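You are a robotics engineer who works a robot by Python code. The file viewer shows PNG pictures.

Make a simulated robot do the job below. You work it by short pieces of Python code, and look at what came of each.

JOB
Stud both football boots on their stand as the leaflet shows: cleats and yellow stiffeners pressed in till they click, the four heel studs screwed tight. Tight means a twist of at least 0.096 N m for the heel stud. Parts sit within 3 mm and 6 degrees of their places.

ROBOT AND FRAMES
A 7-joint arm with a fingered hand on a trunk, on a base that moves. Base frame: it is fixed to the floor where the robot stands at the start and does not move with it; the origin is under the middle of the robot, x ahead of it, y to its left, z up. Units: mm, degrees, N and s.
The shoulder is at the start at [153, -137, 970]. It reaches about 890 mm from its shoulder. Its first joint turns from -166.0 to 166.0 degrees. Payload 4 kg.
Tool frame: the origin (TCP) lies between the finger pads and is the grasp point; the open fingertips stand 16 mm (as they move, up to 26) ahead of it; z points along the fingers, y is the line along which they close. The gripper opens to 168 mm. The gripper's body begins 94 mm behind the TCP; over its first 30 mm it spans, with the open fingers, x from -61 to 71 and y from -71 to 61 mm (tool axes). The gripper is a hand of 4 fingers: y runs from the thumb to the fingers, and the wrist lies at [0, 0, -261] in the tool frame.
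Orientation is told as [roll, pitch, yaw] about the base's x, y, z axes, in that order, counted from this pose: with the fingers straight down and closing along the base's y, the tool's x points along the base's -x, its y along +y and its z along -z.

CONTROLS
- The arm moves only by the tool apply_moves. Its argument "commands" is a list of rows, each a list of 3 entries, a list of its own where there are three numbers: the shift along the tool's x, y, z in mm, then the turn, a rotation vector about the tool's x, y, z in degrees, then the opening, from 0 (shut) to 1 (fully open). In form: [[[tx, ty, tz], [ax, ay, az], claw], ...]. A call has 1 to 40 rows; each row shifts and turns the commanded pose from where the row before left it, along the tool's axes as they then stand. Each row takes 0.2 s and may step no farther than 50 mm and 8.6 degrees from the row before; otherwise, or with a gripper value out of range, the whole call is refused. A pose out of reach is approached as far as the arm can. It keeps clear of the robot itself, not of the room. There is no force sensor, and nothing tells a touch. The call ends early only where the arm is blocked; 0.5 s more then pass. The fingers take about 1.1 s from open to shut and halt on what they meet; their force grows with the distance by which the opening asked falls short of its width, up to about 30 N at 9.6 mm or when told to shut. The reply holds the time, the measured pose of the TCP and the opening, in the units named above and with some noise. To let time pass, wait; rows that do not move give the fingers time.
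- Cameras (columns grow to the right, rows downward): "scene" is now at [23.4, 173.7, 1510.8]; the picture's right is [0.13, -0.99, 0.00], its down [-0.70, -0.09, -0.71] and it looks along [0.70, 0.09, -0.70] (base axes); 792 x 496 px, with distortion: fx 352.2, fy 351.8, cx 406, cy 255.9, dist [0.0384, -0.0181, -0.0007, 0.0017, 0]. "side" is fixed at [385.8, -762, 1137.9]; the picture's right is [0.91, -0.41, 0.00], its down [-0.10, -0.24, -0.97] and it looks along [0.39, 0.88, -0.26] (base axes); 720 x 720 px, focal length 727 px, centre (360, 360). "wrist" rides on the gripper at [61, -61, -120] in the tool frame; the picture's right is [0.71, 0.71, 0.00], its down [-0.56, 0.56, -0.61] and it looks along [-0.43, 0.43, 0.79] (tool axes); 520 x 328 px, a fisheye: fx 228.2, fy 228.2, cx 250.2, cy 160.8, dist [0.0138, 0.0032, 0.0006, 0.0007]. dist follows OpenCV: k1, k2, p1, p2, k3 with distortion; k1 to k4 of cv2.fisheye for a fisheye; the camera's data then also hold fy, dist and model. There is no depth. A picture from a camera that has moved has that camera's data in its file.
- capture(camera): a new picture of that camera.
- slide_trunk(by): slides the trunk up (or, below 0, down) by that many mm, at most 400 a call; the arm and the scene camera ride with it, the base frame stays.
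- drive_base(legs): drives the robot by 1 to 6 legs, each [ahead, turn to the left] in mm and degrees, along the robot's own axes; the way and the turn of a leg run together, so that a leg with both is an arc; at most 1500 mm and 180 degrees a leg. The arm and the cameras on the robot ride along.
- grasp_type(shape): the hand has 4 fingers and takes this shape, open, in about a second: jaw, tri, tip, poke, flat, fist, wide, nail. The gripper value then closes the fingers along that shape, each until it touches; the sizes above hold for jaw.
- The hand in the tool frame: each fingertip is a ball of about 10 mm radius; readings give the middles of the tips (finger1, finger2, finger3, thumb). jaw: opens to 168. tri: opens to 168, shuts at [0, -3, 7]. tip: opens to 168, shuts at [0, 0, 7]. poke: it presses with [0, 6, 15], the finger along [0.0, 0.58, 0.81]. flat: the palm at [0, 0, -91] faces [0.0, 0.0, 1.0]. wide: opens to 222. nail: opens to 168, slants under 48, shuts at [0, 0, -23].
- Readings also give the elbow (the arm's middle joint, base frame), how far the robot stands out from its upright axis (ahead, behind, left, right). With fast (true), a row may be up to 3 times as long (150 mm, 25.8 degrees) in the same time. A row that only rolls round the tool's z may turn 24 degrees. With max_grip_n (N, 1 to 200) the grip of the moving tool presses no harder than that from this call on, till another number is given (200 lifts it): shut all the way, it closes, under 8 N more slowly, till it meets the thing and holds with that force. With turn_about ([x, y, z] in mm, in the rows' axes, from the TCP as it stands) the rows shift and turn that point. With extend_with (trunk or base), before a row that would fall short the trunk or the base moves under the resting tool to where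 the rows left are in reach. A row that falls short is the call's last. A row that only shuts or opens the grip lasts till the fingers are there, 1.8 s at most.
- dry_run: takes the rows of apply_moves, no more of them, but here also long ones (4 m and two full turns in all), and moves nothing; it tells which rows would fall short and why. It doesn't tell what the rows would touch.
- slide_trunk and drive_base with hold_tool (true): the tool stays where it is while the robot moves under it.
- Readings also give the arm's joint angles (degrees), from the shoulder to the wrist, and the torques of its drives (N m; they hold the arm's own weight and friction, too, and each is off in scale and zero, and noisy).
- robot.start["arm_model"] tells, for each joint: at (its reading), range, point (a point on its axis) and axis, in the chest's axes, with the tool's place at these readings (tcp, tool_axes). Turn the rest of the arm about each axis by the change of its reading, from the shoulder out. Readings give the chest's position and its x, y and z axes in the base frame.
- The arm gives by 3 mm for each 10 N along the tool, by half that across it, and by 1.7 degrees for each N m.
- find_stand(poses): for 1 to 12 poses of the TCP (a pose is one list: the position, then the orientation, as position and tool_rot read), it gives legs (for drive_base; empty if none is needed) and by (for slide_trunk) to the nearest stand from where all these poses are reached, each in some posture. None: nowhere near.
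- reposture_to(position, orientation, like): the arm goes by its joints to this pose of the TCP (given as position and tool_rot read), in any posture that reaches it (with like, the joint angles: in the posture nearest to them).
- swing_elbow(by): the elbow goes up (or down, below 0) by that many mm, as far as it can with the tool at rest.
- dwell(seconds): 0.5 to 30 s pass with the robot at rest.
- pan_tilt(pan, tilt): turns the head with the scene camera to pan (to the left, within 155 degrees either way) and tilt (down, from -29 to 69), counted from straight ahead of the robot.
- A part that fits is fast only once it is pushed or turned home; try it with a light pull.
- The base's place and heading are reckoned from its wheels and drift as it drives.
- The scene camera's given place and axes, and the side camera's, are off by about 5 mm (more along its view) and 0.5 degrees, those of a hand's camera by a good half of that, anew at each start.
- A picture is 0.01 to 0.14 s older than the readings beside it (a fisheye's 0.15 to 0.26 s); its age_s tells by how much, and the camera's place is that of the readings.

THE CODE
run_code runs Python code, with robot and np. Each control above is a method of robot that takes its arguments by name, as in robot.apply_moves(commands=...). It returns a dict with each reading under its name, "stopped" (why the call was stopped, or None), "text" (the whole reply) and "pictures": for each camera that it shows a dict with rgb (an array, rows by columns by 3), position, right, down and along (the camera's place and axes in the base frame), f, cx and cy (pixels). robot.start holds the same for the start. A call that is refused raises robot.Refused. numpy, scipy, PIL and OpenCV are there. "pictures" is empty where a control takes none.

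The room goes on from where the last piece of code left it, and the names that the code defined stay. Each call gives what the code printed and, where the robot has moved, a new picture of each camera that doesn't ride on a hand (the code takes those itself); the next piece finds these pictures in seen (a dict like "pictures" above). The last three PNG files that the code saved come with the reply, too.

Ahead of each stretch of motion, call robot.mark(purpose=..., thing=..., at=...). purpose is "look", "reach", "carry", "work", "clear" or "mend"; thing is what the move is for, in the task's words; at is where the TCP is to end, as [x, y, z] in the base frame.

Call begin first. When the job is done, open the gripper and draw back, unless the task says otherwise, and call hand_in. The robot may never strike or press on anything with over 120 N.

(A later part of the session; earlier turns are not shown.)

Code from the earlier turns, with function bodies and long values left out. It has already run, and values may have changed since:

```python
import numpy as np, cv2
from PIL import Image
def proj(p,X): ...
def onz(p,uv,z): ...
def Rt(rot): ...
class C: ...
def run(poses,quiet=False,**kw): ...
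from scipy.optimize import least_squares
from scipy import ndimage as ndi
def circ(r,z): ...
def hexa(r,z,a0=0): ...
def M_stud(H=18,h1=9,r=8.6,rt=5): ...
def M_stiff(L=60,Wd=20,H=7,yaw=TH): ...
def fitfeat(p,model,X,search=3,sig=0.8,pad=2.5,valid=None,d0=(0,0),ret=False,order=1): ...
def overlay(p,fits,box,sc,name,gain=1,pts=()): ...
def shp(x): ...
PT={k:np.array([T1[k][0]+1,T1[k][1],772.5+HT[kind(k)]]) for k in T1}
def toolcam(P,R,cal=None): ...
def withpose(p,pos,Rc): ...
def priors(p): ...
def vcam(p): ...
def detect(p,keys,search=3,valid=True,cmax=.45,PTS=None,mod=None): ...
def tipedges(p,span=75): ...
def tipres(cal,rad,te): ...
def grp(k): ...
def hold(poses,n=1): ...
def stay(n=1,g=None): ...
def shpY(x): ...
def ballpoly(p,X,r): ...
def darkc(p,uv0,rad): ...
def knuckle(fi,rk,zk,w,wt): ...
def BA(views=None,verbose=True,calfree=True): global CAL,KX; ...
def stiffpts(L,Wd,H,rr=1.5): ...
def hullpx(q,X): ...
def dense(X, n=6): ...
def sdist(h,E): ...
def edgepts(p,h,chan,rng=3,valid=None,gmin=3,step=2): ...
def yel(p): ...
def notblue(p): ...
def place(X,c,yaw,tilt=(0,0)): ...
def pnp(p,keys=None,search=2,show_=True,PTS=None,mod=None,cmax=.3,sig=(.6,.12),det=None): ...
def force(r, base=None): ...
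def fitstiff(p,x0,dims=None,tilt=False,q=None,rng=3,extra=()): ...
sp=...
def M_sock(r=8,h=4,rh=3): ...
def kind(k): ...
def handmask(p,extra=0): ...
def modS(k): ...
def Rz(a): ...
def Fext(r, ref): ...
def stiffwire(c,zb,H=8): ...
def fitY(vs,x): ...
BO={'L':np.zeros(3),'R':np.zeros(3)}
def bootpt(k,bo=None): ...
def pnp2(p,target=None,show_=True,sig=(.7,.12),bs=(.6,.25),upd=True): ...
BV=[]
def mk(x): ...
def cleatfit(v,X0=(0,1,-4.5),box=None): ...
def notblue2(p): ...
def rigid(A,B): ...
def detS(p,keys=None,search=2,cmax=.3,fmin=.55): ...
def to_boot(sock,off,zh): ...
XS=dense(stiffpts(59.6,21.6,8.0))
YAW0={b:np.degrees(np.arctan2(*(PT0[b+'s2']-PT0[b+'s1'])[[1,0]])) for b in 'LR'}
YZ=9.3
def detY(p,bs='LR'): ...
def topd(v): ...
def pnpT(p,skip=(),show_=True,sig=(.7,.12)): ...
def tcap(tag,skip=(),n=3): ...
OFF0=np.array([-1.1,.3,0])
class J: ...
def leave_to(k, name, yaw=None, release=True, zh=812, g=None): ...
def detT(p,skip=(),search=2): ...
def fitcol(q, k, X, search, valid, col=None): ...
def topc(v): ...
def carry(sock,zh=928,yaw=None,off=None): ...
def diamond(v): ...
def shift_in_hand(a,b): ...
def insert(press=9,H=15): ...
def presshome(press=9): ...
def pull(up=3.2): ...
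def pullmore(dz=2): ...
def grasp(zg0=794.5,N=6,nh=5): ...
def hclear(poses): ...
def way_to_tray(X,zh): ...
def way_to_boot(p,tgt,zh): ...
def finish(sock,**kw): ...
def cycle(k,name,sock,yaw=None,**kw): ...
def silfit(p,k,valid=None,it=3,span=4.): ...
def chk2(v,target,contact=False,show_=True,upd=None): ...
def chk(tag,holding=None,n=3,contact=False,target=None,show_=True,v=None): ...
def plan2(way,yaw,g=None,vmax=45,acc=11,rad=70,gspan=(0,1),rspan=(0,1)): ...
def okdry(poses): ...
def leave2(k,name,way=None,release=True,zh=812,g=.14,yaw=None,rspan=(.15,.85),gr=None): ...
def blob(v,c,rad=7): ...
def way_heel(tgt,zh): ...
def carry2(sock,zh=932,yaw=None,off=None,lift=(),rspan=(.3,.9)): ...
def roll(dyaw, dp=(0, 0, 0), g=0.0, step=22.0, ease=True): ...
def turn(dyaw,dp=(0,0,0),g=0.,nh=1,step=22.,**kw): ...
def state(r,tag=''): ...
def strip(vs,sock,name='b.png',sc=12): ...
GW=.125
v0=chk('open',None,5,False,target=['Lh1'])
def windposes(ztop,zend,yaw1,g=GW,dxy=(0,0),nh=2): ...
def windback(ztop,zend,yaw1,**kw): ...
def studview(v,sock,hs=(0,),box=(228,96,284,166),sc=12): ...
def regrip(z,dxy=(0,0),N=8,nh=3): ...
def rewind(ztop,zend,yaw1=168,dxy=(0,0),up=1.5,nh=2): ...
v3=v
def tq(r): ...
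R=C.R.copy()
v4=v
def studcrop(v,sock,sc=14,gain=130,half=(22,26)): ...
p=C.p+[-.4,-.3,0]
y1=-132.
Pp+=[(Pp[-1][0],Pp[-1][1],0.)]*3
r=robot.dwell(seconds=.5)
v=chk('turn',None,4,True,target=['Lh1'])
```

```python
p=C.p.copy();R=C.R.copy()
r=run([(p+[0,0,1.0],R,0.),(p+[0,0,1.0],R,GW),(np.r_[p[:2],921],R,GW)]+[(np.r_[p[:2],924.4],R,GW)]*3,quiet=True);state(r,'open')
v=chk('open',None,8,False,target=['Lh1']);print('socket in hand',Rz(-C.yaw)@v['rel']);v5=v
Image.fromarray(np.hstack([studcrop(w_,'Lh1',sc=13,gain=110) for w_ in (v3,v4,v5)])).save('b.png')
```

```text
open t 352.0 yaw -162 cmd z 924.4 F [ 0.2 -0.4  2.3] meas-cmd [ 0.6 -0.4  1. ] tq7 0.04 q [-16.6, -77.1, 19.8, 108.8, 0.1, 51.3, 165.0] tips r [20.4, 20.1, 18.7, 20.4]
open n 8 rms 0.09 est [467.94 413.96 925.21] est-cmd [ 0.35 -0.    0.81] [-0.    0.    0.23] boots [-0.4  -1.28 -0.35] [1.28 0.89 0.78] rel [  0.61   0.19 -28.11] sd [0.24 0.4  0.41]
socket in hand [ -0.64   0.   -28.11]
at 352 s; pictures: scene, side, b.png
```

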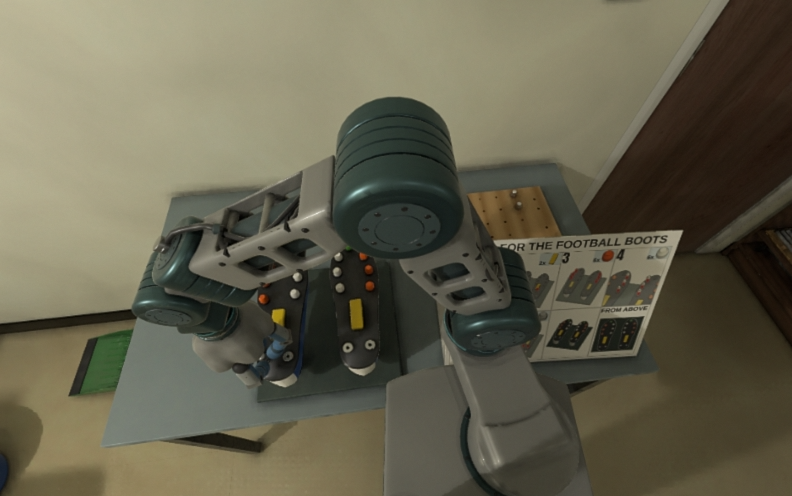

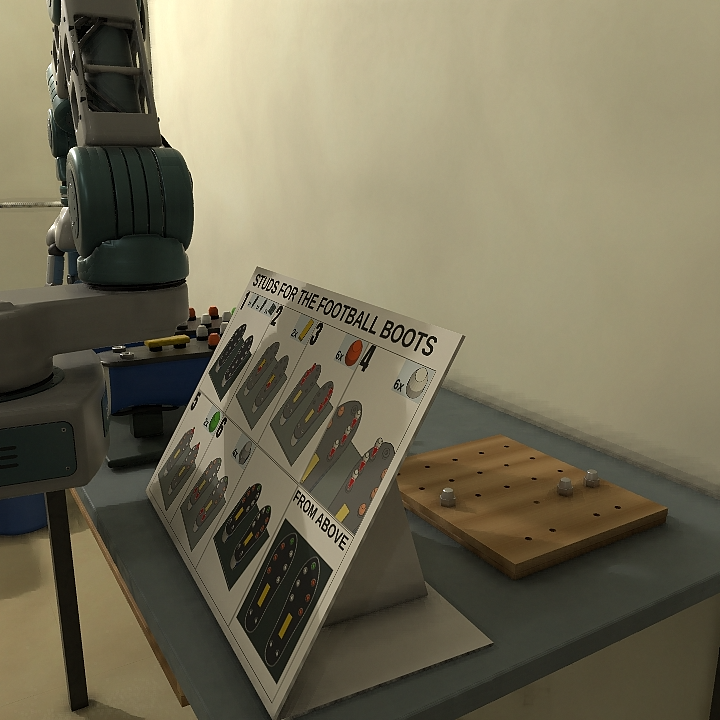

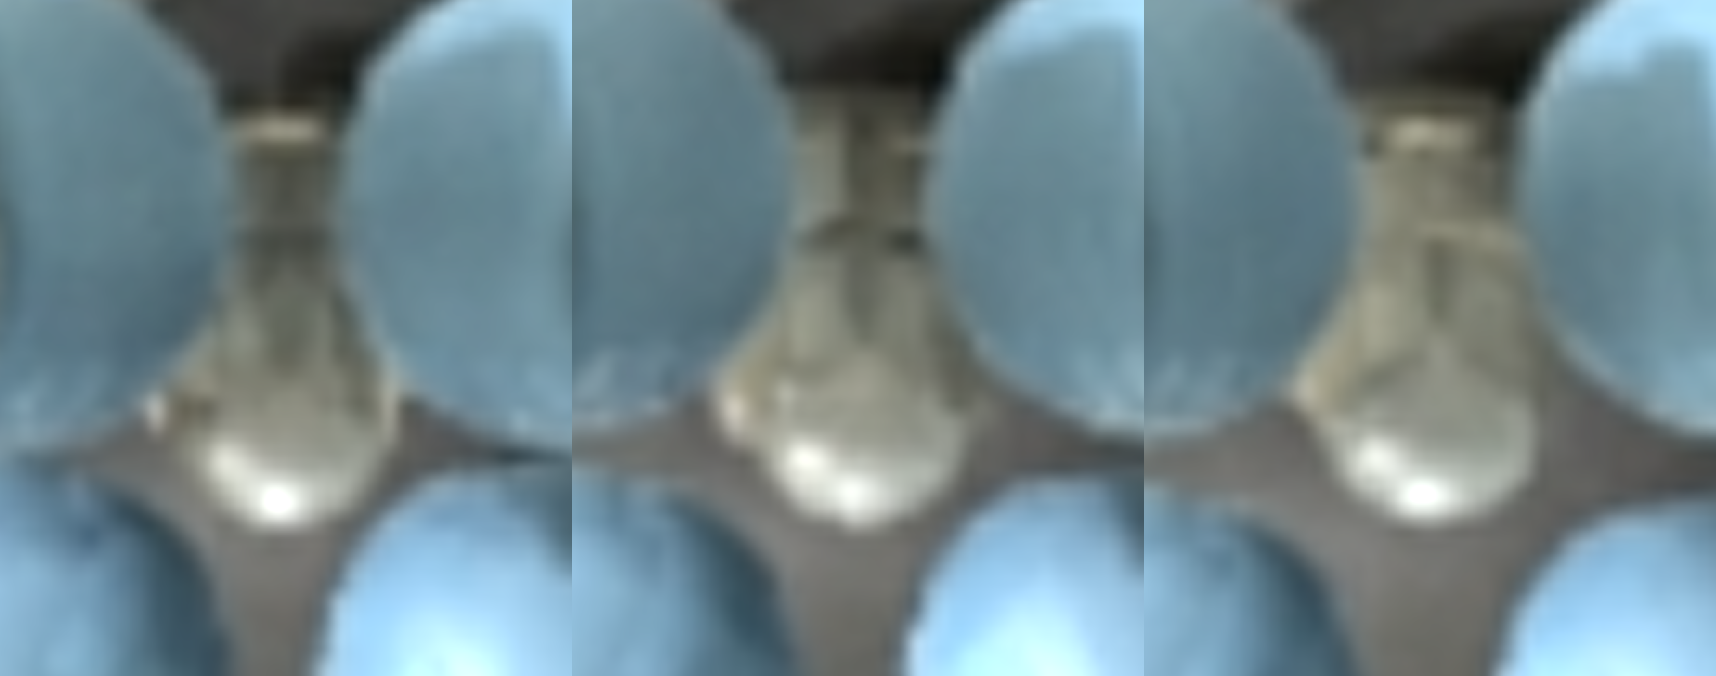

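```python
def edgefit(v,P0,N,span=3,ch=None,sign=-1):
    g=v['rgbf'].mean(2) if ch is None else ch;o=np.arange(-span,span+.01,.1);out=[]
    for p_,n in zip(P0,N):
        S=p_+o[:,None]*n;y=ndi.map_coordinates(g,[S[:,1],S[:,0]],order=3,mode='nearest');gr=sign*np.gradient(y);i=gr.argmax()
        w=np.clip(gr-gr[i]*.5,0,None)*(np.abs(o-o[i])<1.5);out.append(p_+n*(w*o).sum()/w.sum())
    return np.array(out)
def topfit(v,sock,h=0.):
    q=vcam(v);X=bootpt(sock,v['bo'])+[0,0,18+h];c=proj(q,X)[0];ring=proj(q,circ(5.3,0)+X);sel=(ring[:,1]-c[1])>-.5;P0=ring[sel];N=P0-c;N/=np.linalg.norm(N,axis=1)[:,None]
    g=np.log(np.minimum(v['rgbf'].mean(2),75)+8);E=edgefit(v,P0,N,2.5,g);W=onz(q,E,X[2])
    o=least_squares(lambda x:np.r_[np.linalg.norm(W[:,:2]-x[:2],axis=1)-x[2],(x[2]-5.5)*2],np.r_[X[:2],5.5],loss='soft_l1',f_scale=.15)
    return o.x,np.std(o.fun)
for w_ in (v0,v3,v4,v5):
    q=vcam(w_);S=bootpt('Lh1',w_['bo']);x,sd=topfit(w_,'Lh1',.5);dirc=(S-q['position'])[:2];t=np.linalg.norm(dirc)/(q['position'][2]-915.6);dirc/=np.linalg.norm(dirc)
    yb=YAW0['L']+w_['bo']['L'][2];ax=Rz(yb)@[1,0,0];la=Rz(yb)@[0,1,0]
    pts=np.array([S+ax*a+la*17+[0,0,-5] for a in np.linspace(-2,25,14)]);U=proj(q,pts);Nn=proj(q,pts+la)-U;Nn/=np.linalg.norm(Nn,axis=1)[:,None]
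    im=w_['rgbf'];E=edgefit(w_,U,Nn,6,im[...,2]-im[...,0],1);W=onz(q,E,892.);e=(W-S)@la;a=(W-S)@ax;e0=np.polyval(np.polyfit(a,e,1),8)
    print('top off',(x[:2]-S[:2]).round(2),'r %.2f sd %.2f'%(x[2],sd),'h %.2f'%(.5+(x[:2]-S[:2])@dirc/t),'edge %.2f'%e0,'sd %.2f'%np.std(e-np.polyval(np.polyfit(a,e,1),a)),'top-edge lateral %.2f'%((x[:2]-S[:2])@la[:2]-e0),'dir.la %.2f t %.2f'%(dirc@la[:2],t))
```

```text
top off [-0.48 -0.74] r 5.55 sd 0.27 h 1.75 edge 20.76 sd 0.29 top-edge lateral -21.43 dir.la -0.84 t 0.69
top off [-0.13 -0.32] r 4.97 sd 0.36 h 0.99 edge 20.71 sd 0.15 top-edge lateral -21.01 dir.la -0.85 t 0.69
top off [0.1  0.33] r 5.48 sd 0.36 h -0.00 edge 20.47 sd 0.32 top-edge lateral -20.16 dir.la -0.85 t 0.68
top off [0.14 0.32] r 5.49 sd 0.10 h -0.02 edge 20.40 sd 0.27 top-edge lateral -20.10 dir.la -0.85 t 0.67
at 352 s; pictures: none, as the robot has not moved
```

```python
robot.mark(purpose='work',thing='heel stud',at=[float(C.p[0]),float(C.p[1]),918.])
Pp=windposes(924.4,921,168,nh=0);p=np.r_[Pp[-1][0][:2],917.6];R=Pp[-1][1]
r=run(Pp+[(p,R,GW)]+[(p,R,0.)]*2,quiet=True,max_grip_n=20);C.yaw=168;state(r,'grip')
for d in (-66,-66,-66,-66,-66):
    r=turn(d,(0,0,-.1),nh=0);state(r);print('   rot',r['tool_rot'])
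    if abs(tq(r))>.085: break
r=robot.dwell(seconds=.5);state(r,'rest')
v=chk('turn',None,4,True,target=['Lh1']);print('socket in hand',Rz(-C.yaw)@v['rel']);Image.fromarray(studview(v,'Lh1',(0,2))).save('b.png')
```

```text
grip t 356.8 yaw 168 cmd z 917.6 F [0.6 0.2 4.5] meas-cmd [ 1.  -1.6  1.2] tq7 0.02 q [-8.3, -85.9, 25.4, 102.6, -0.1, 52.0, -164.2] tips r [12.7, 11.6, 12.5, 13.1]
 t 358.1 yaw 102 cmd z 917.5 F [-1.1  1.9  5.7] meas-cmd [1.  0.3 1.5] tq7 0.09 q [-10.0, -84.3, 24.3, 104.2, 0.1, 51.3, -98.3] tips r [13.4, 12.6, 13.0, 13.8]
   rot [-0.1, -0.1, 102.0]
 t 359.4 yaw 36 cmd z 917.4 F [0.1 1.3 6.2] meas-cmd [1.1 0.3 1.8] tq7 0.16 q [-11.5, -83.0, 23.1, 105.1, 0.5, 51.6, -32.3] tips r [12.6, 12.6, 13.8, 13.8]
   rot [0.0, -0.3, 35.8]
rest t 359.9 yaw 36 cmd z 917.4 F [0.1 1.2 6.8] meas-cmd [1.  0.4 1.7] tq7 0.11 q [-11.5, -82.9, 23.1, 105.1, 0.4, 51.6, -32.3] tips r [12.6, 12.6, 14.1, 13.8]
turn n 7 rms 0.07 est [468.29 414.12 920.06] est-cmd [0.69 0.16 2.66] [ 0.07 -0.26 -0.03] boots [-0.71 -1.47 -0.28] [1.28 0.89 0.78] rel [ -0.05  -0.29 -22.96] sd [0.2  0.25 0.47]
socket in hand [ -0.21  -0.21 -22.96]
at 360 s; pictures: scene, side, b.png
```

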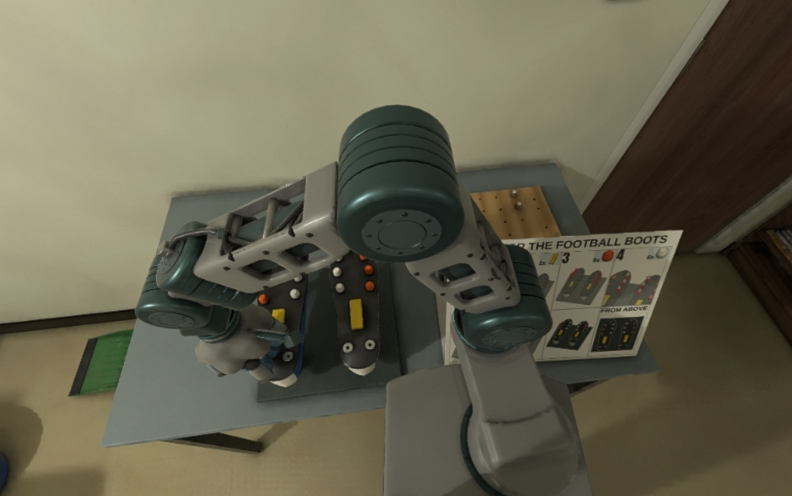

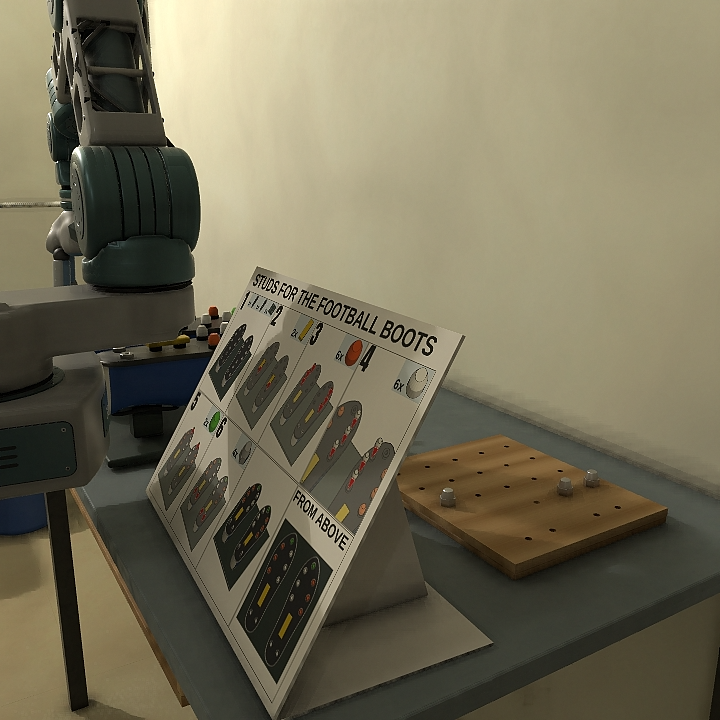

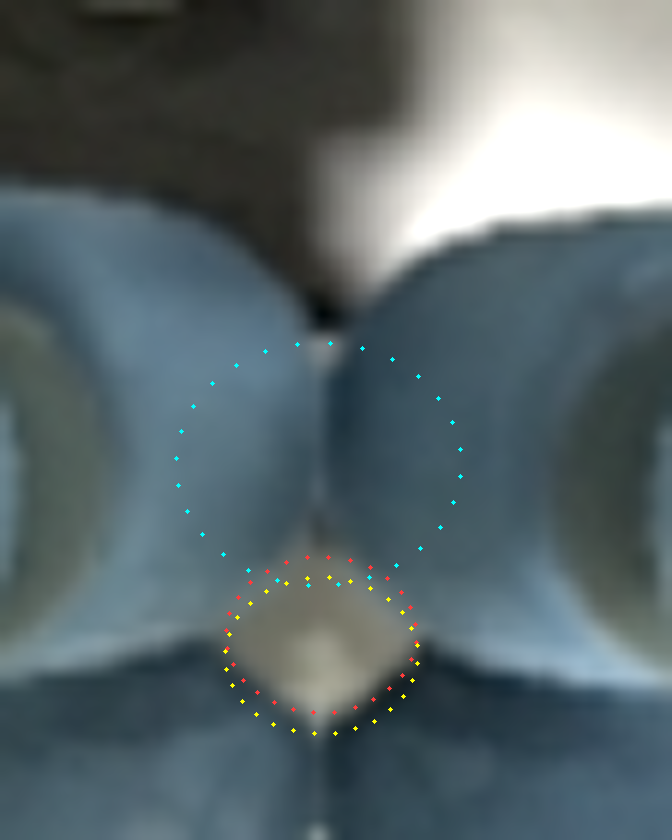

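```python
robot.mark(purpose='work',thing='heel stud',at=[float(C.p[0]),float(C.p[1]),916.])
r=run([(C.p+[0,0,-1.2],C.R.copy(),0.)],quiet=True,max_grip_n=30);state(r,'grip')
for i in range(5):
    r=turn(-15,nh=0);state(r);print('   rot',r['tool_rot'],r['fingertips'])
    if tq(r)>.19: break
r=robot.dwell(seconds=.5);state(r,'rest')
v=chk('turn',None,4,True,target=['Lh1']);print('socket in hand',Rz(-C.yaw)@v['rel']);Image.fromarray(studview(v,'Lh1',(0,2))).save('b.png')
```

```text
grip t 360.6 yaw 36 cmd z 916.2 F [0.2 1.5 8.3] meas-cmd [1.1 0.4 2.8] tq7 0.12 q [-11.5, -83.0, 23.2, 105.1, 0.4, 51.5, -32.3] tips r [12.6, 12.6, 12.4, 13.8]
 t 361.3 yaw 21 cmd z 916.2 F [0.5 3.1 9.3] meas-cmd [0.8 0.6 3.8] tq7 0.17 q [-11.9, -82.2, 23.0, 105.3, -0.1, 51.5, -17.5] tips r [12.6, 12.6, 12.8, 15.2]
   rot [0.2, 0.0, 21.3] [[12.6, 0.0, 5.3], [0.2, 12.6, 5.3], [-12.8, -0.3, 6.6], [0.3, -15.2, 5.6]]
 t 362.0 yaw 6 cmd z 916.2 F [0.7 1.7 9. ] meas-cmd [1.2 0.5 3.6] tq7 0.15 q [-12.5, -81.5, 22.8, 105.6, 0.1, 51.5, -2.4] tips r [12.6, 12.6, 13.7, 14.3]
   rot [0.1, -0.3, 6.0] [[12.6, 0.0, 5.3], [0.2, 12.6, 5.3], [-13.7, -0.2, 4.8], [0.2, -14.3, 4.9]]
 t 362.7 yaw -9 cmd z 916.2 F [1.1 1.6 9. ] meas-cmd [-0.1  0.4  4.8] tq7 0.16 q [-12.9, -81.2, 22.4, 106.3, 0.3, 51.0, 12.3] tips r [13.6, 12.6, 13.3, 14.8]
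   rot [0.4, -0.1, -8.8] [[13.6, -0.4, 6.8], [0.2, 12.6, 5.3], [-13.3, -0.2, 6.9], [0.5, -14.8, 5.1]]
 t 363.4 yaw -24 cmd z 916.2 F [1.9 0.8 8.8] meas-cmd [-0.4  0.2  4.7] tq7 0.16 q [-13.7, -80.6, 22.2, 106.6, 0.5, 51.1, 27.7] tips r [12.5, 12.6, 13.3, 13.6]
   rot [0.2, -0.3, -24.3] [[12.5, -0.3, 5.6], [0.2, 12.6, 5.3], [-13.3, -0.2, 6.9], [-0.3, -13.6, 4.8]]
 t 364.1 yaw -39 cmd z 916.2 F [2.1 1.7 8.9] meas-cmd [-0.4  0.   4.7] tq7 0.18 q [-14.2, -79.7, 22.0, 106.9, -0.1, 51.2, 42.5] tips r [12.6, 12.6, 13.3, 13.6]
   rot [-0.1, 0.0, -39.0] [[12.6, -0.4, 4.9], [0.2, 12.6, 5.3], [-13.3, 0.5, 5.6], [-0.3, -13.6, 4.8]]
rest t 364.6 yaw -39 cmd z 916.2 F [2.3 1.8 9. ] meas-cmd [-0.5 -0.1  4.9] tq7 0.13 q [-14.1, -79.9, 21.9, 107.0, 0.0, 51.0, 42.5] tips r [13.3, 12.6, 13.3, 13.6]
turn n 5 rms 0.19 est [468.03 413.82 920.38] est-cmd [ 0.43 -0.14  4.18] [0.02 0.14 0.08] boots [-0.3  -1.25 -0.36] [0.89 0.92 0.78] rel [  0.63   0.38 -23.28] sd [0.81 0.77 0.58]
socket in hand [  0.25   0.69 -23.28]
at 365 s; pictures: scene, side, b.png
```

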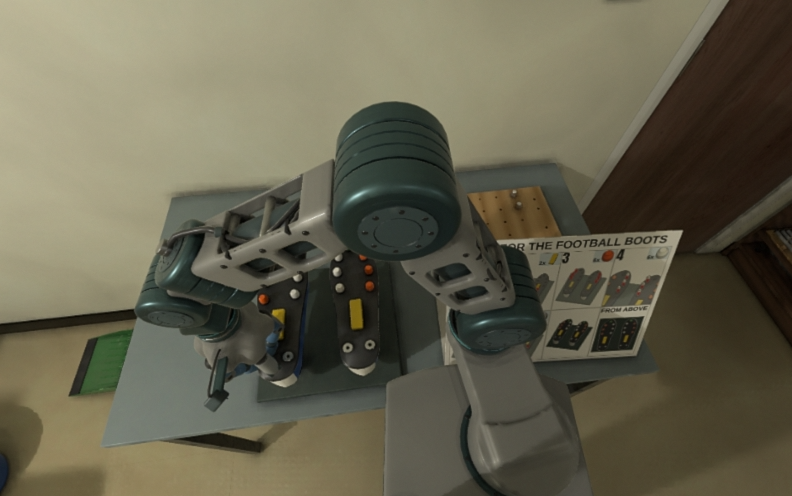

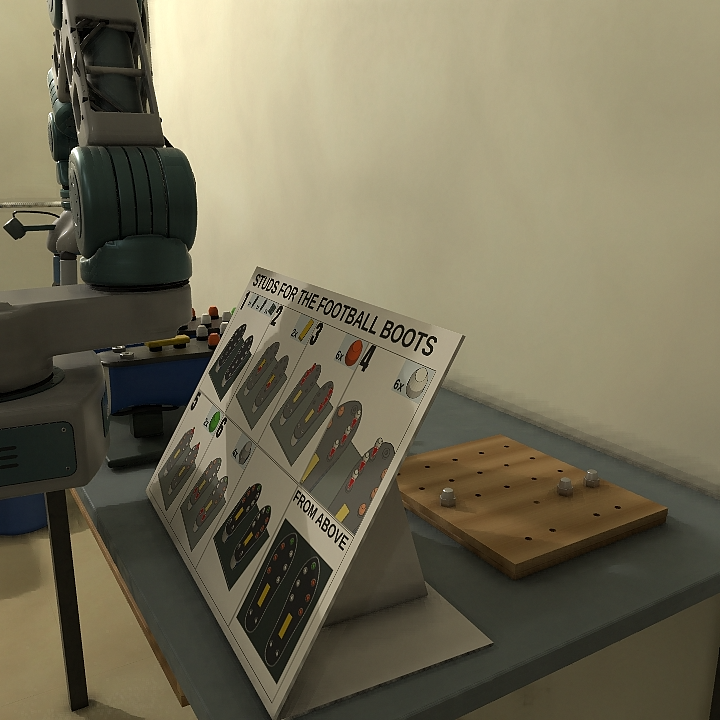

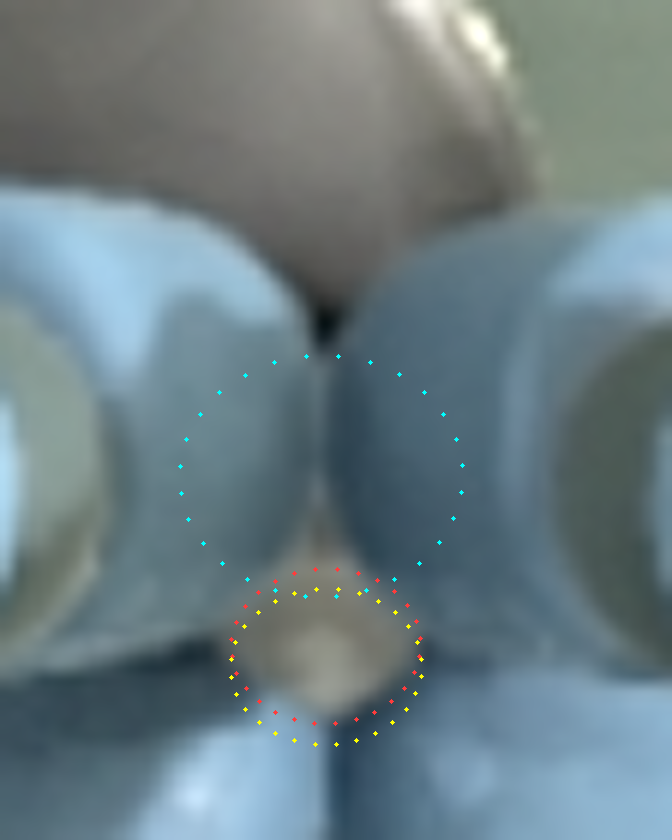

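```python
GH=.14
p=C.p+[.2,0,0];R=C.R.copy();y1=-33.
robot.mark(purpose='work',thing='heel stud',at=[float(p[0]),float(p[1]),913.])
R1=Rt([0,0,y1])
r=run([(np.r_[p[:2],919],R,0.),(np.r_[p[:2],919],R,GH),(np.r_[p[:2],916],R1,GH),(np.r_[p[:2],913.2],R1,GH),(np.r_[p[:2],913.2],R1,GH)],quiet=True,max_grip_n=20);C.yaw=y1;state(r,'down')
assert abs(Fext(r,J.ref)[2])<6
r=run(stay(2,0.),quiet=True,max_grip_n=20);state(r,'grip')
for i in range(4):
    r=turn(-5.5,nh=0);state(r);print('   rot',r['tool_rot'],r['fingertips'])
    if tq(r)>.185: break
r=robot.dwell(seconds=.5);state(r,'rest')
v=chk('turn',None,4,True,target=['Lh1']);print('socket in hand',Rz(-C.yaw)@v['rel']);Image.fromarray(studview(v,'Lh1',(0,2))).save('b.png')
```

```text
down t 366.4 yaw -33 cmd z 913.2 F [0.4 0.1 1. ] meas-cmd [-2.2 -1.   1.3] tq7 0.09 q [-14.1, -79.9, 22.6, 107.3, -0.1, 50.2, 36.8] tips r [20.8, 21.2, 21.1, 20.6]
grip t 367.9 yaw -33 cmd z 913.2 F [ 0.2  0.4 -0.2] meas-cmd [-1.8 -0.7  1.1] tq7 0.08 q [-14.1, -80.0, 22.7, 107.3, 0.0, 50.1, 36.7] tips r [15.4, 16.9, 16.0, 14.7]
 t 368.5 yaw -38 cmd z 913.2 F [-0.3 -0.4  0.2] meas-cmd [-1.  -0.3  1.2] tq7 0.18 q [-11.7, -82.7, 23.8, 105.3, 0.3, 51.1, 41.9] tips r [15.4, 16.9, 16.0, 14.7]
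   rot [0.0, -0.2, -38.2] [[15.4, 0.1, 5.6], [-0.1, 16.9, 6.0], [-16.0, 0.0, 6.6], [-0.6, -14.7, 5.4]]
 t 369.2 yaw -44 cmd z 913.2 F [-0.4 -0.1  0.8] meas-cmd [-1.1 -0.2  1.1] tq7 0.17 q [-11.9, -82.6, 23.7, 105.5, 0.4, 50.9, 47.5] tips r [15.4, 16.9, 16.0, 14.7]
   rot [0.1, -0.1, -43.8] [[15.4, 0.1, 5.6], [-0.1, 16.9, 6.0], [-16.0, 0.0, 6.6], [-0.6, -14.7, 5.4]]
 t 369.9 yaw -50 cmd z 913.2 F [-0.9 -0.2  1.1] meas-cmd [-1.1 -0.1  1.1] tq7 0.22 q [-11.9, -82.1, 23.7, 105.5, -0.2, 50.8, 53.0] tips r [15.4, 16.9, 16.0, 14.7]
   rot [0.0, 0.2, -49.1] [[15.4, 0.1, 5.6], [-0.1, 16.9, 6.0], [-16.0, 0.0, 6.6], [-0.6, -14.7, 5.4]]
 t 370.6 yaw -55 cmd z 913.2 F [-1.4  1.5  0.7] meas-cmd [-1.3 -0.3  1.1] tq7 0.26 q [-12.1, -82.1, 23.4, 105.9, 0.0, 50.6, 58.4] tips r [15.4, 16.9, 16.0, 14.7]
   rot [0.0, 0.0, -54.5] [[15.4, 0.1, 5.6], [-0.1, 16.9, 6.0], [-16.0, 0.0, 6.6], [-0.6, -14.7, 5.4]]
rest t 371.1 yaw -55 cmd z 913.2 F [-2.8  0.4  0.8] meas-cmd [-1.2 -0.3  1.1] tq7 0.3 q [-12.1, -82.0, 23.5, 105.8, -0.1, 50.7, 58.3] tips r [15.4, 16.9, 16.0, 14.7]
turn n 4 rms 0.14 est [467.02 414.04 914.47] est-cmd [-0.78  0.08  1.27] [-0.13  0.13  0.73] boots [-0.19 -1.78 -0.4 ] [1.   1.19 0.68] rel [  1.76  -0.27 -17.37] sd [0.75 0.51 0.58]
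socket in hand [  1.23   1.29 -17.37]
at 371 s; pictures: scene, side, b.png
```

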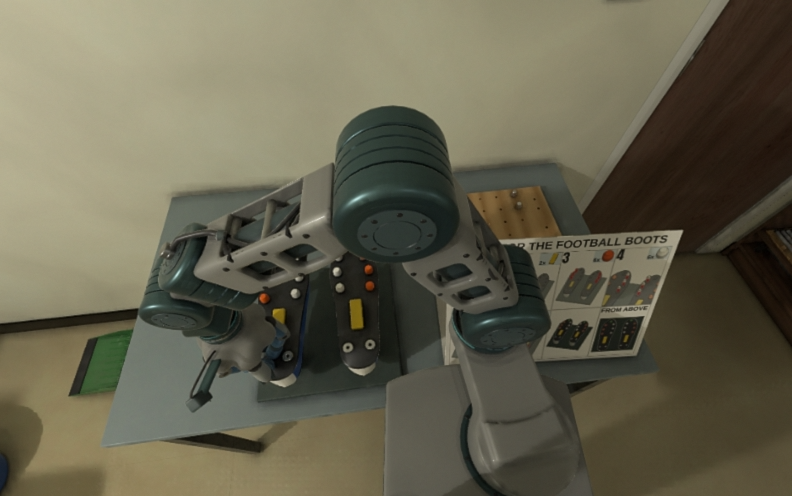

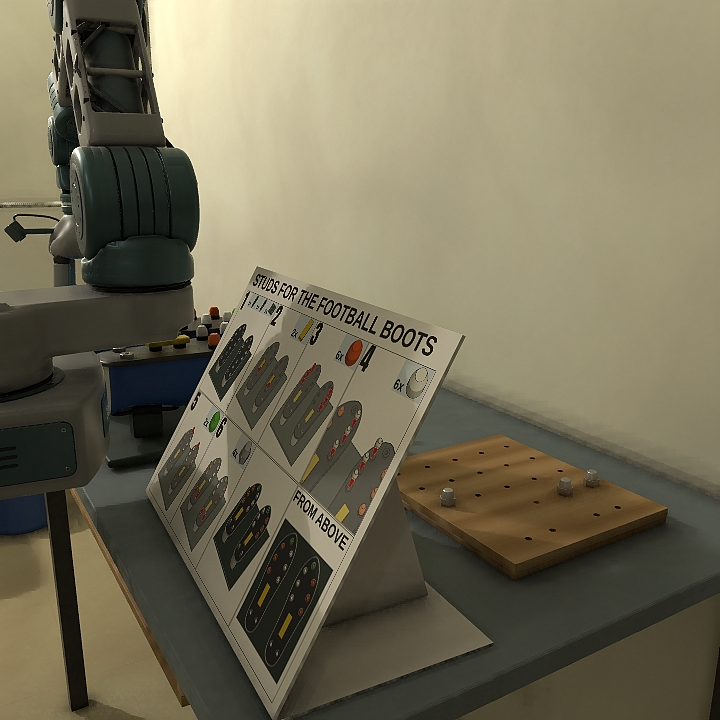

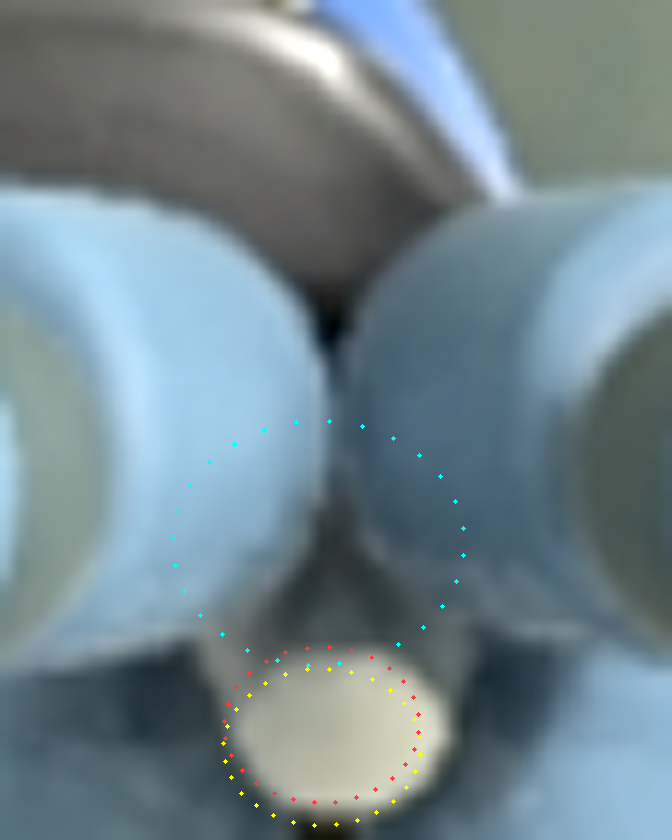

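```python
def traytop(v,k,search=3.):
    q=vcam(v);X=np.r_[PT[k][:2],793.3];im=v['rgbf'];g=(im[...,0]-im[...,2])/(im.sum(2)+10);val=handmask(v)
    for it in range(3):
        c=proj(q,X)[0];ring=proj(q,circ(5.3,0)+X);sel=(ring[:,1]-c[1])>.8;P0=ring[sel];N=P0-c;N/=np.linalg.norm(N,axis=1)[:,None]
        E=edgefit(v,P0,N,search if it<2 else 1.8,g,1);W=onz(q,E,X[2])
        o=least_squares(lambda x:np.linalg.norm(W[:,:2]-x,axis=1)-5.3,X[:2],loss='soft_l1',f_scale=.15);X=np.r_[o.x,793.3]
    f=dict(polys=[proj(q,circ(5.3,0)+X),proj(q,circ(8,-18)+X)]);overlay(v,[f],(226,100,286,156),14,'b.png',gain=2.0)
    return X,np.std(o.fun)
v=leave2('h_b4','heel stud',gr=.135,g=.13);print(v['res'],J.X-v['est'][0])
X,sd=traytop(v,'h_b4');print(X,sd,PT['h_b4'])
```

```text
rows 24 hand clear [126.  82.  70.]
t 377.6 q [42.5, -38.0, 53.0, 77.5, 0.2, 49.6, -146.7] chest 1105.7 clear 115
h_b4 hover n 5 rms 0.14 est [ 922.09 -156.1   814.17] est-cmd [-0.25 -0.44  2.17] sd [0.22 0.23 0.36]
{'HYa-1': [0.1, 0.1], 'HYa1': [0.2, -0.1], 'HYb1': [-0.2, -0.2], 'Ho_b1': [-0.1, -0.1], 'Ho_b2': [-0.1, 0.2]} [  0.25   0.44 -20.83]
[ 920.32 -157.42  793.3 ] 0.3677232602923428 [ 921.43 -156.34  793.34]
at 378 s; pictures: scene, side, b.png
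```

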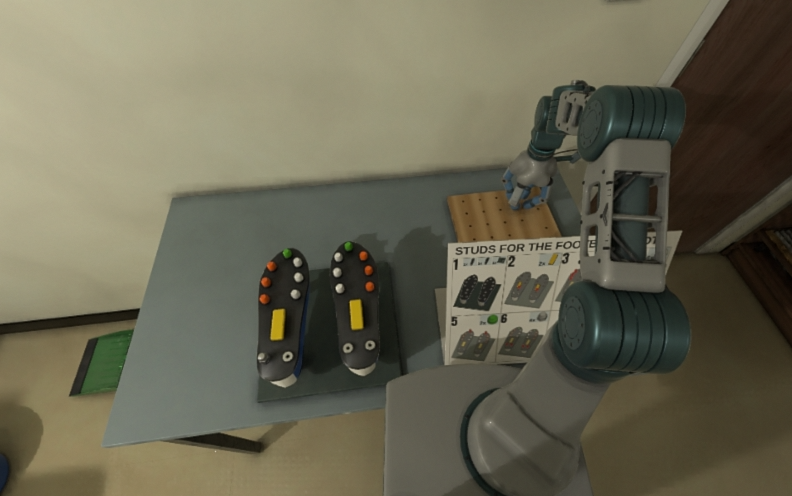

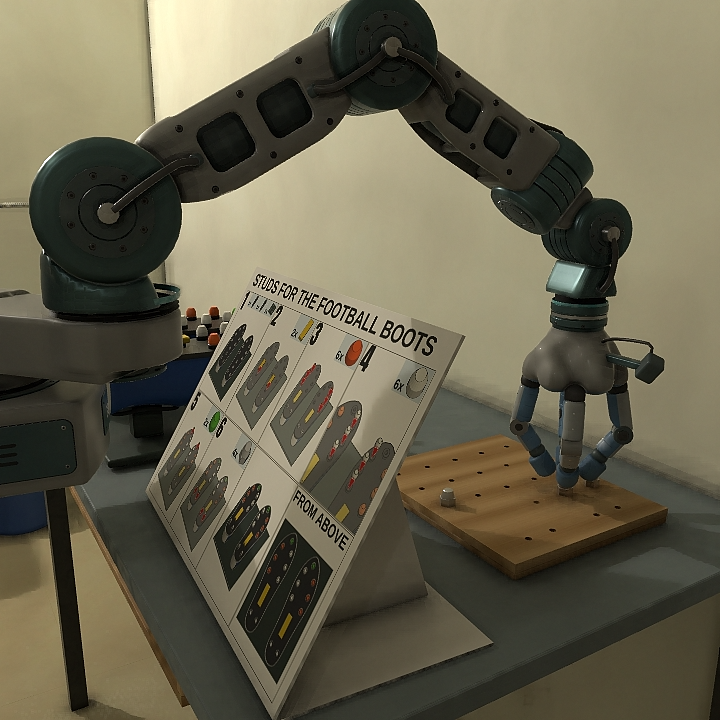

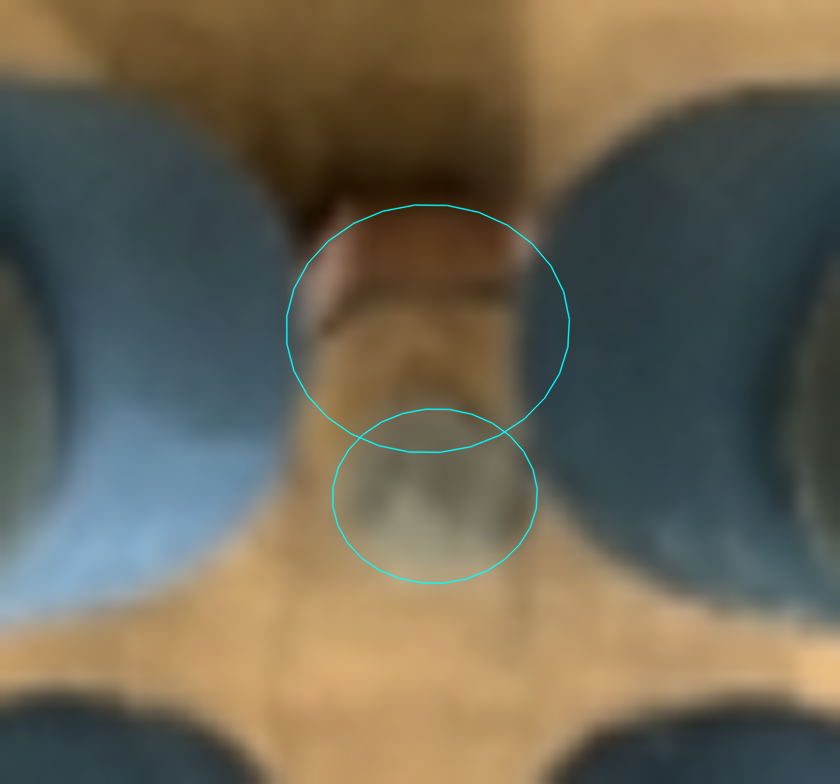

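```python
PT['h_b4']=np.array([920.25,-157.7,793.3]);J.X=PT['h_b4']-Rz(J.yaw)@OFF0
grasp(zg0=797.0,N=6);print(J.G['res']);J.lv=J.G
assert 795.5<J.G['est'][0][2]<798.6
carry2('Lh2',zh=932,yaw=150.,lift=(3,9,18))
```

```text
h_b4 grip n 4 rms 0.16 est [ 921.36 -156.54  797.88] est-cmd [-0.06  0.04  2.18] sd [0.21 0.24 0.37]
gap 13.1 tips [[15.7, 0.6, 5.5], [0.5, 14.1, 5.8], [-13.7, -0.5, 5.8], [0.1, -14.6, 5.9]] in hand [-1.59  0.16 -4.58] diamond (array([255.33, 148.6 ]), np.float32(199.558))
{'HYa-1': [0.2, 0.2], 'HYb1': [-0.2, -0.2], 'Ho_b1': [-0.0, -0.1], 'Ho_b2': [-0.1, 0.2]}
rows 27 hand clear [125.  77. 158.]
t 386.1 q [2.7, -96.2, 21.9, 103.9, -0.1, 54.0, -146.7] chest 1102.8 clear 65 gap 13.9 [[14.1, -0.4, 5.7], [-0.2, 13.4, 5.9], [-13.5, 0.3, 6.0], [-1.0, -13.7, 4.6]] [320.0, -20.0]
h_b4 at Lh2 n 3 rms 0.34 est [473.73 374.75 933.41] est-cmd [1.23 0.51 1.41] [0.07 0.12 0.04] boots [-0.61 -1.83 -0.26] [1.04 0.9  0.6 ] rel [ -0.59  -2.04 -36.31] sd [0.3  0.39 0.55]
{'Rh2': [0.3, 0.3], 'LY': [-0.1, -0.1], 'RY': [-0.4, -0.5]} socket in hand [ -0.51   2.06 -36.31]
at 386 s; pictures: scene, side, b.png, a.png
```

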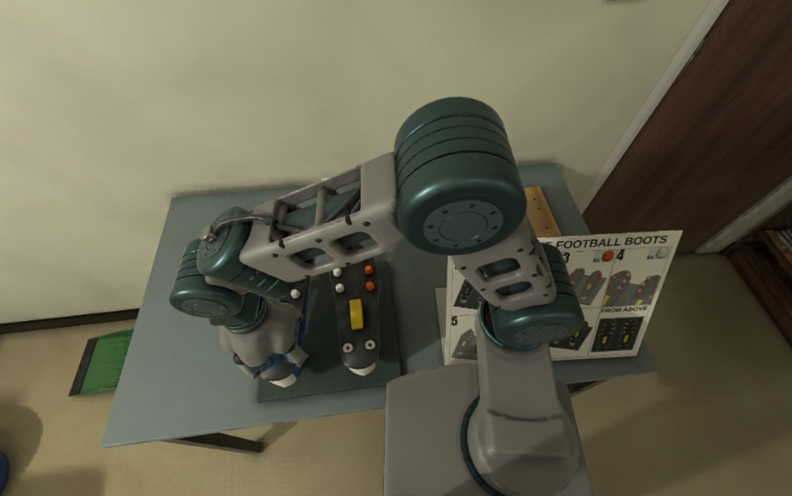

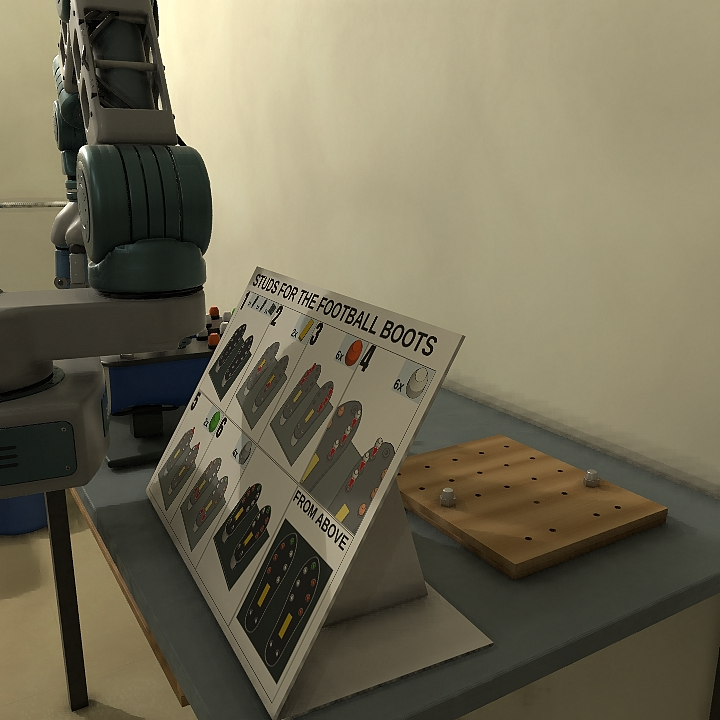

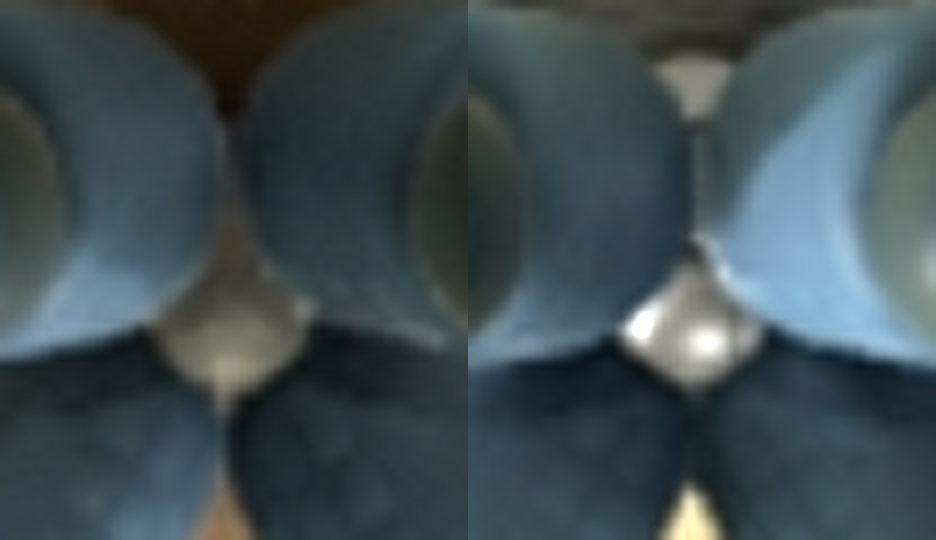

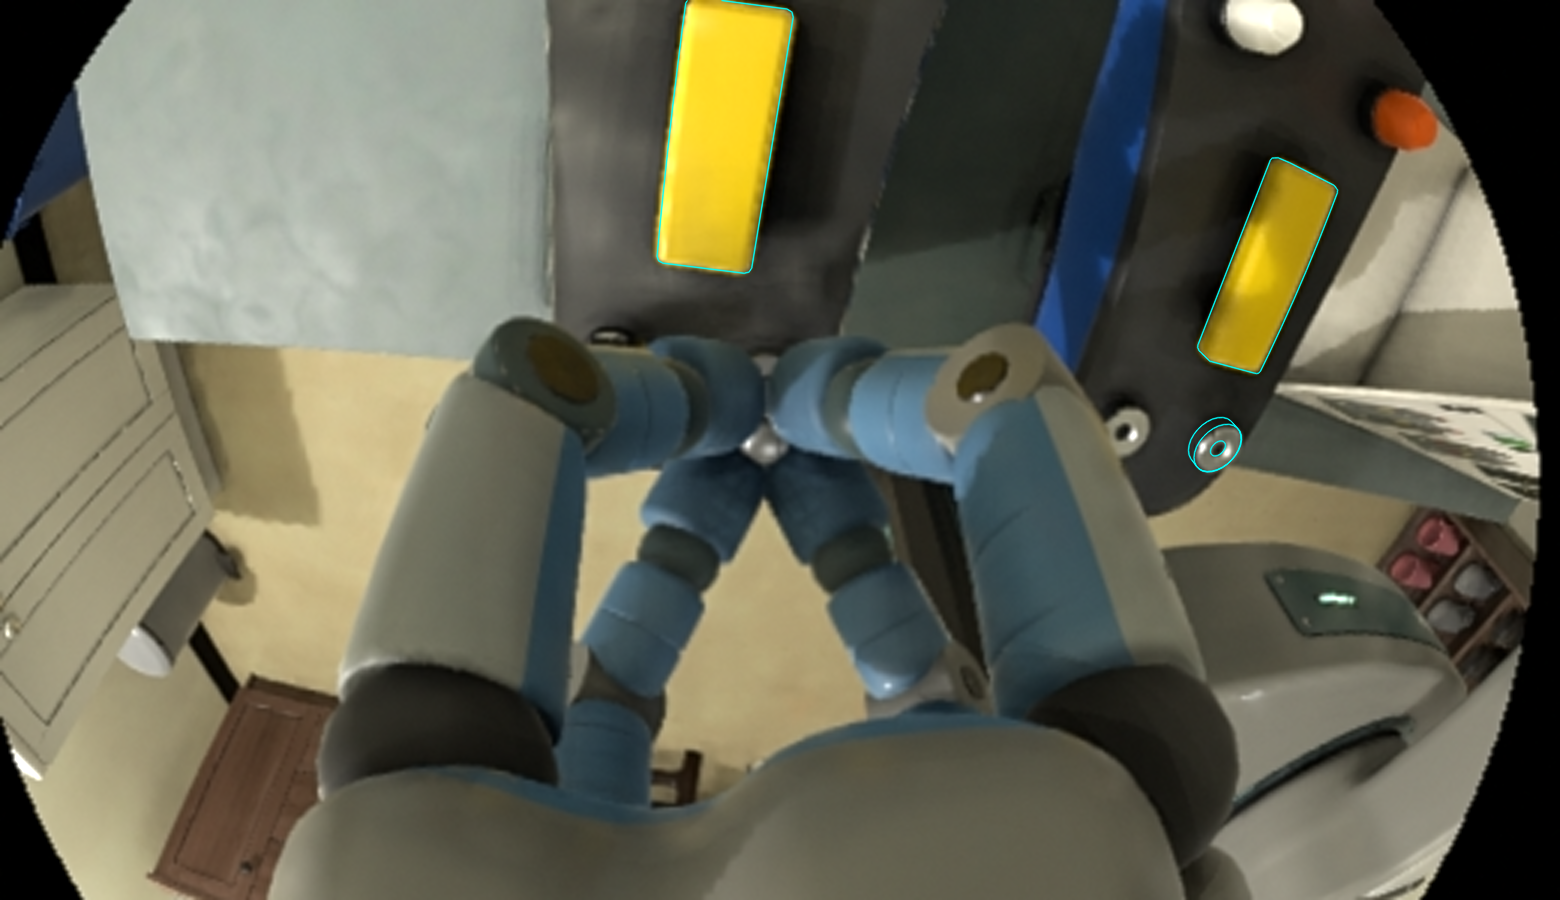

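```python
def stiffit(v,b):
    q=vcam(v);im=v['rgbf'];ch=im[...,0]*.5+im[...,1]*.5-im[...,2]*.3;val=handmask(v);val[:2]=False;x=v['bo'][b].copy()
    hull=lambda y:hullpx(q,place(XS,bootpt(b+'Y',{b:y})+[0,0,YZ],YAW0[b]+y[2]));x0=x.copy();inf=0.
    for it in range(2):
        E=edgepts(v,hull(x),ch,valid=val,rng=2.5,step=1.5,gmin=6)
        o=least_squares(lambda y:np.r_[(sdist(hull(y[:3]),E)-y[3])/.25,(y[:2]-x0[:2])/3,(y[2]-x0[2])/1.5,(y[3]-.3)/.2],np.r_[x,inf],loss='soft_l1',diff_step=None,x_scale=.3);x=o.x[:3];inf=o.x[3]
    return x,inf,np.sqrt(np.diag(np.linalg.inv(o.jac.T@o.jac))),len(E)
def heelcheck(v,sock):
    b=sock[0];x,inf,sd,n=stiffit(v,b);print('boot by stiffener',x.round(2),'inf %.2f'%inf,sd.round(2),n,'was',v['bo'][b].round(2))
    S=bootpt(sock,{b:x});q=vcam(v);rel=Rz(-C.yaw)@(S-v['est'][0]);print('socket in hand',rel.round(2))
    fs=[dict(polys=[proj(q,circ(8.7,0)+bootpt(k,{b:x})),proj(q,circ(2.6,0)+bootpt(k,{b:x}))]) for k in (b+'h1',b+'h2')]+[dict(polys=[hullpx(q,place(XS,bootpt(b+'Y',{b:x})+[0,0,YZ],YAW0[b]+x[2]))])]
    c=proj(q,(bootpt(b+'h1',{b:x})+bootpt(b+'h2',{b:x}))/2)[0];x0=int(c[0]-50);overlay(v,fs,(x0,78,x0+100,160),13,'a.png',gain=1.7);return x,rel
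print('first stud hover, for comparison:',stiffit([w_ for w_ in BV if w_['tag']=='h_c4 at Lh1'][0],'L')[0],[w_ for w_ in BV if w_['tag']=='h_c4 at Lh1'][0]['bo']['L'])
x,rel=heelcheck(J.bv,'Lh2')
```

```text
first stud hover, for comparison: [0.2  1.42 0.83] [0.19 1.37 0.71]
boot by stiffener [-0.62 -2.71 -1.08] inf 0.27 [0.05 0.06 0.07 0.03] 137 was [-0.61 -1.83 -0.26]
socket in hand [  0.29   1.62 -36.31]
at 386 s; pictures: a.png
```

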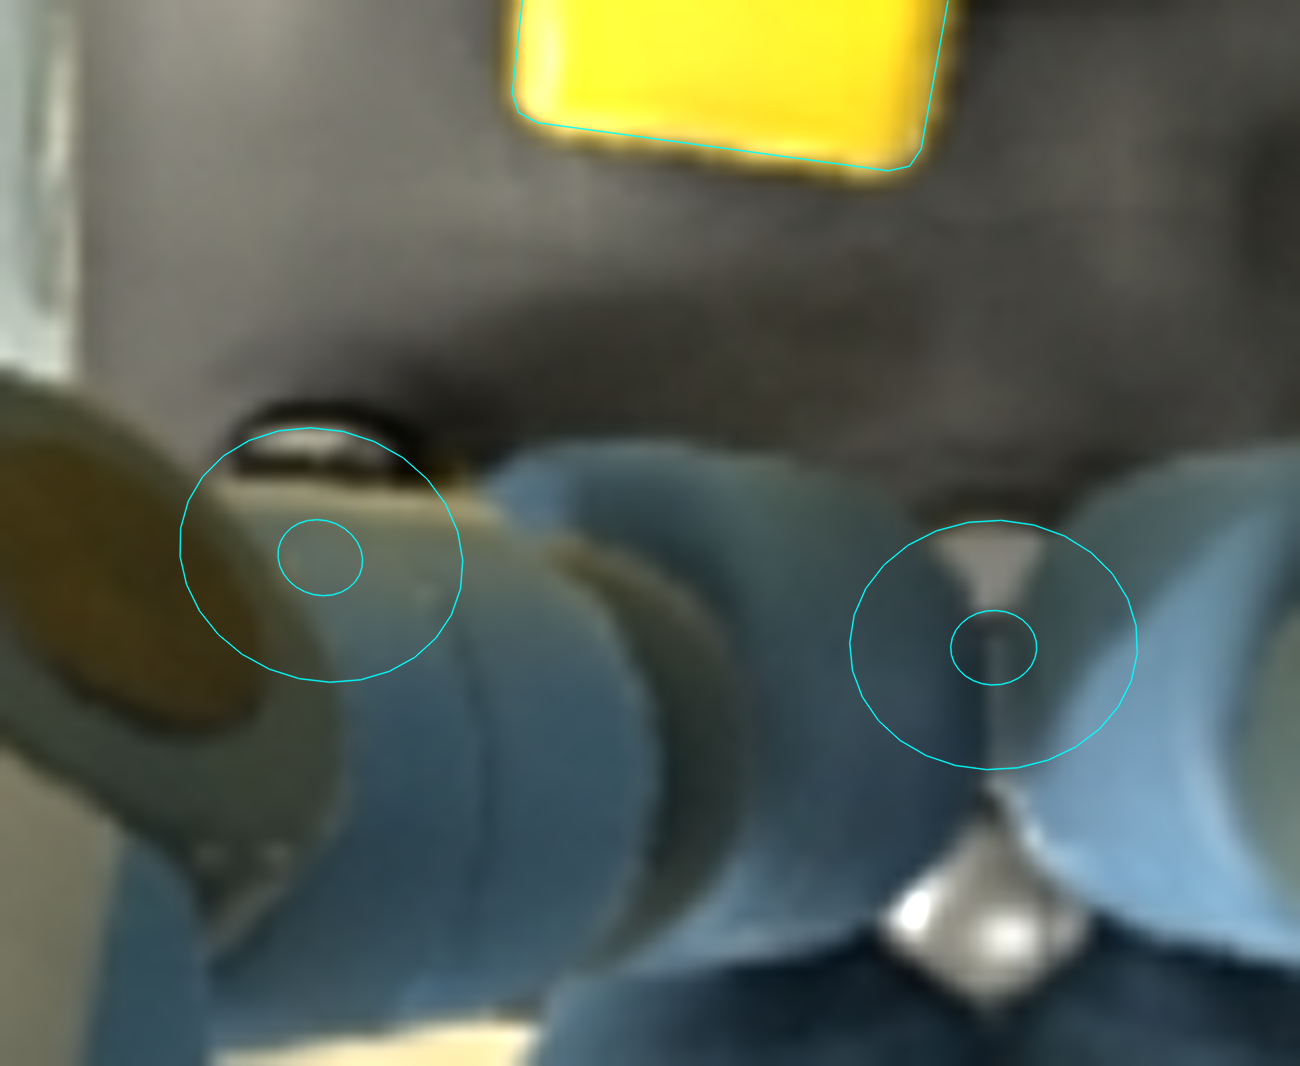

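```python
def setBO(b,x):
    BO[b]=np.array(x,float)
    for k in sp: PT[k]=bootpt(k)
setBO('L',x)
def setin(need_hand,z1,sock):
    J.p0=p0=C.p+Rz(C.yaw)@np.r_[need_hand,0];R=C.R.copy();z0=C.p[2]
    robot.mark(purpose='carry',thing='heel stud',at=[float(p0[0]),float(p0[1]),z1])
    r=run(hold([(np.r_[p0[:2],z],R,0.) for z in (z0-1.5,z0-4,z1+3.5,z1+1.2,z1)],2),quiet=True);state(r,'in')
    v=chk('in',None,4,True,target=[sock]);J.iv=v;return r,v
r,v=setin((1.5,1.35),921.8,'Lh2');x2,rel=heelcheck(v,'Lh2')
```

```text
in t 388.0 yaw 150 cmd z 921.8 F [ 0.5 -1.4  5.7] meas-cmd [ 0.5 -0.1  3.6] tq7 0.04 q [2.7, -96.7, 22.7, 104.7, -0.1, 52.3, -146.3] tips r [13.8, 13.2, 11.8, 13.2]
in n 4 rms 0.29 est [471.31 373.9  924.75] est-cmd [0.79 0.08 2.95] [ 0.25  0.2  -0.07] boots [-0.85 -2.59 -1.11] [1.04 0.77 0.51] rel [  1.11  -0.25 -27.65] sd [0.3  0.39 0.65]
boot by stiffener [-0.92 -2.47 -1.  ] inf 0.19 [0.05 0.06 0.06 0.03] 140 was [-0.85 -2.59 -1.11]
socket in hand [ -1.13  -0.25 -27.65]
at 388 s; pictures: scene, side, a.png
```

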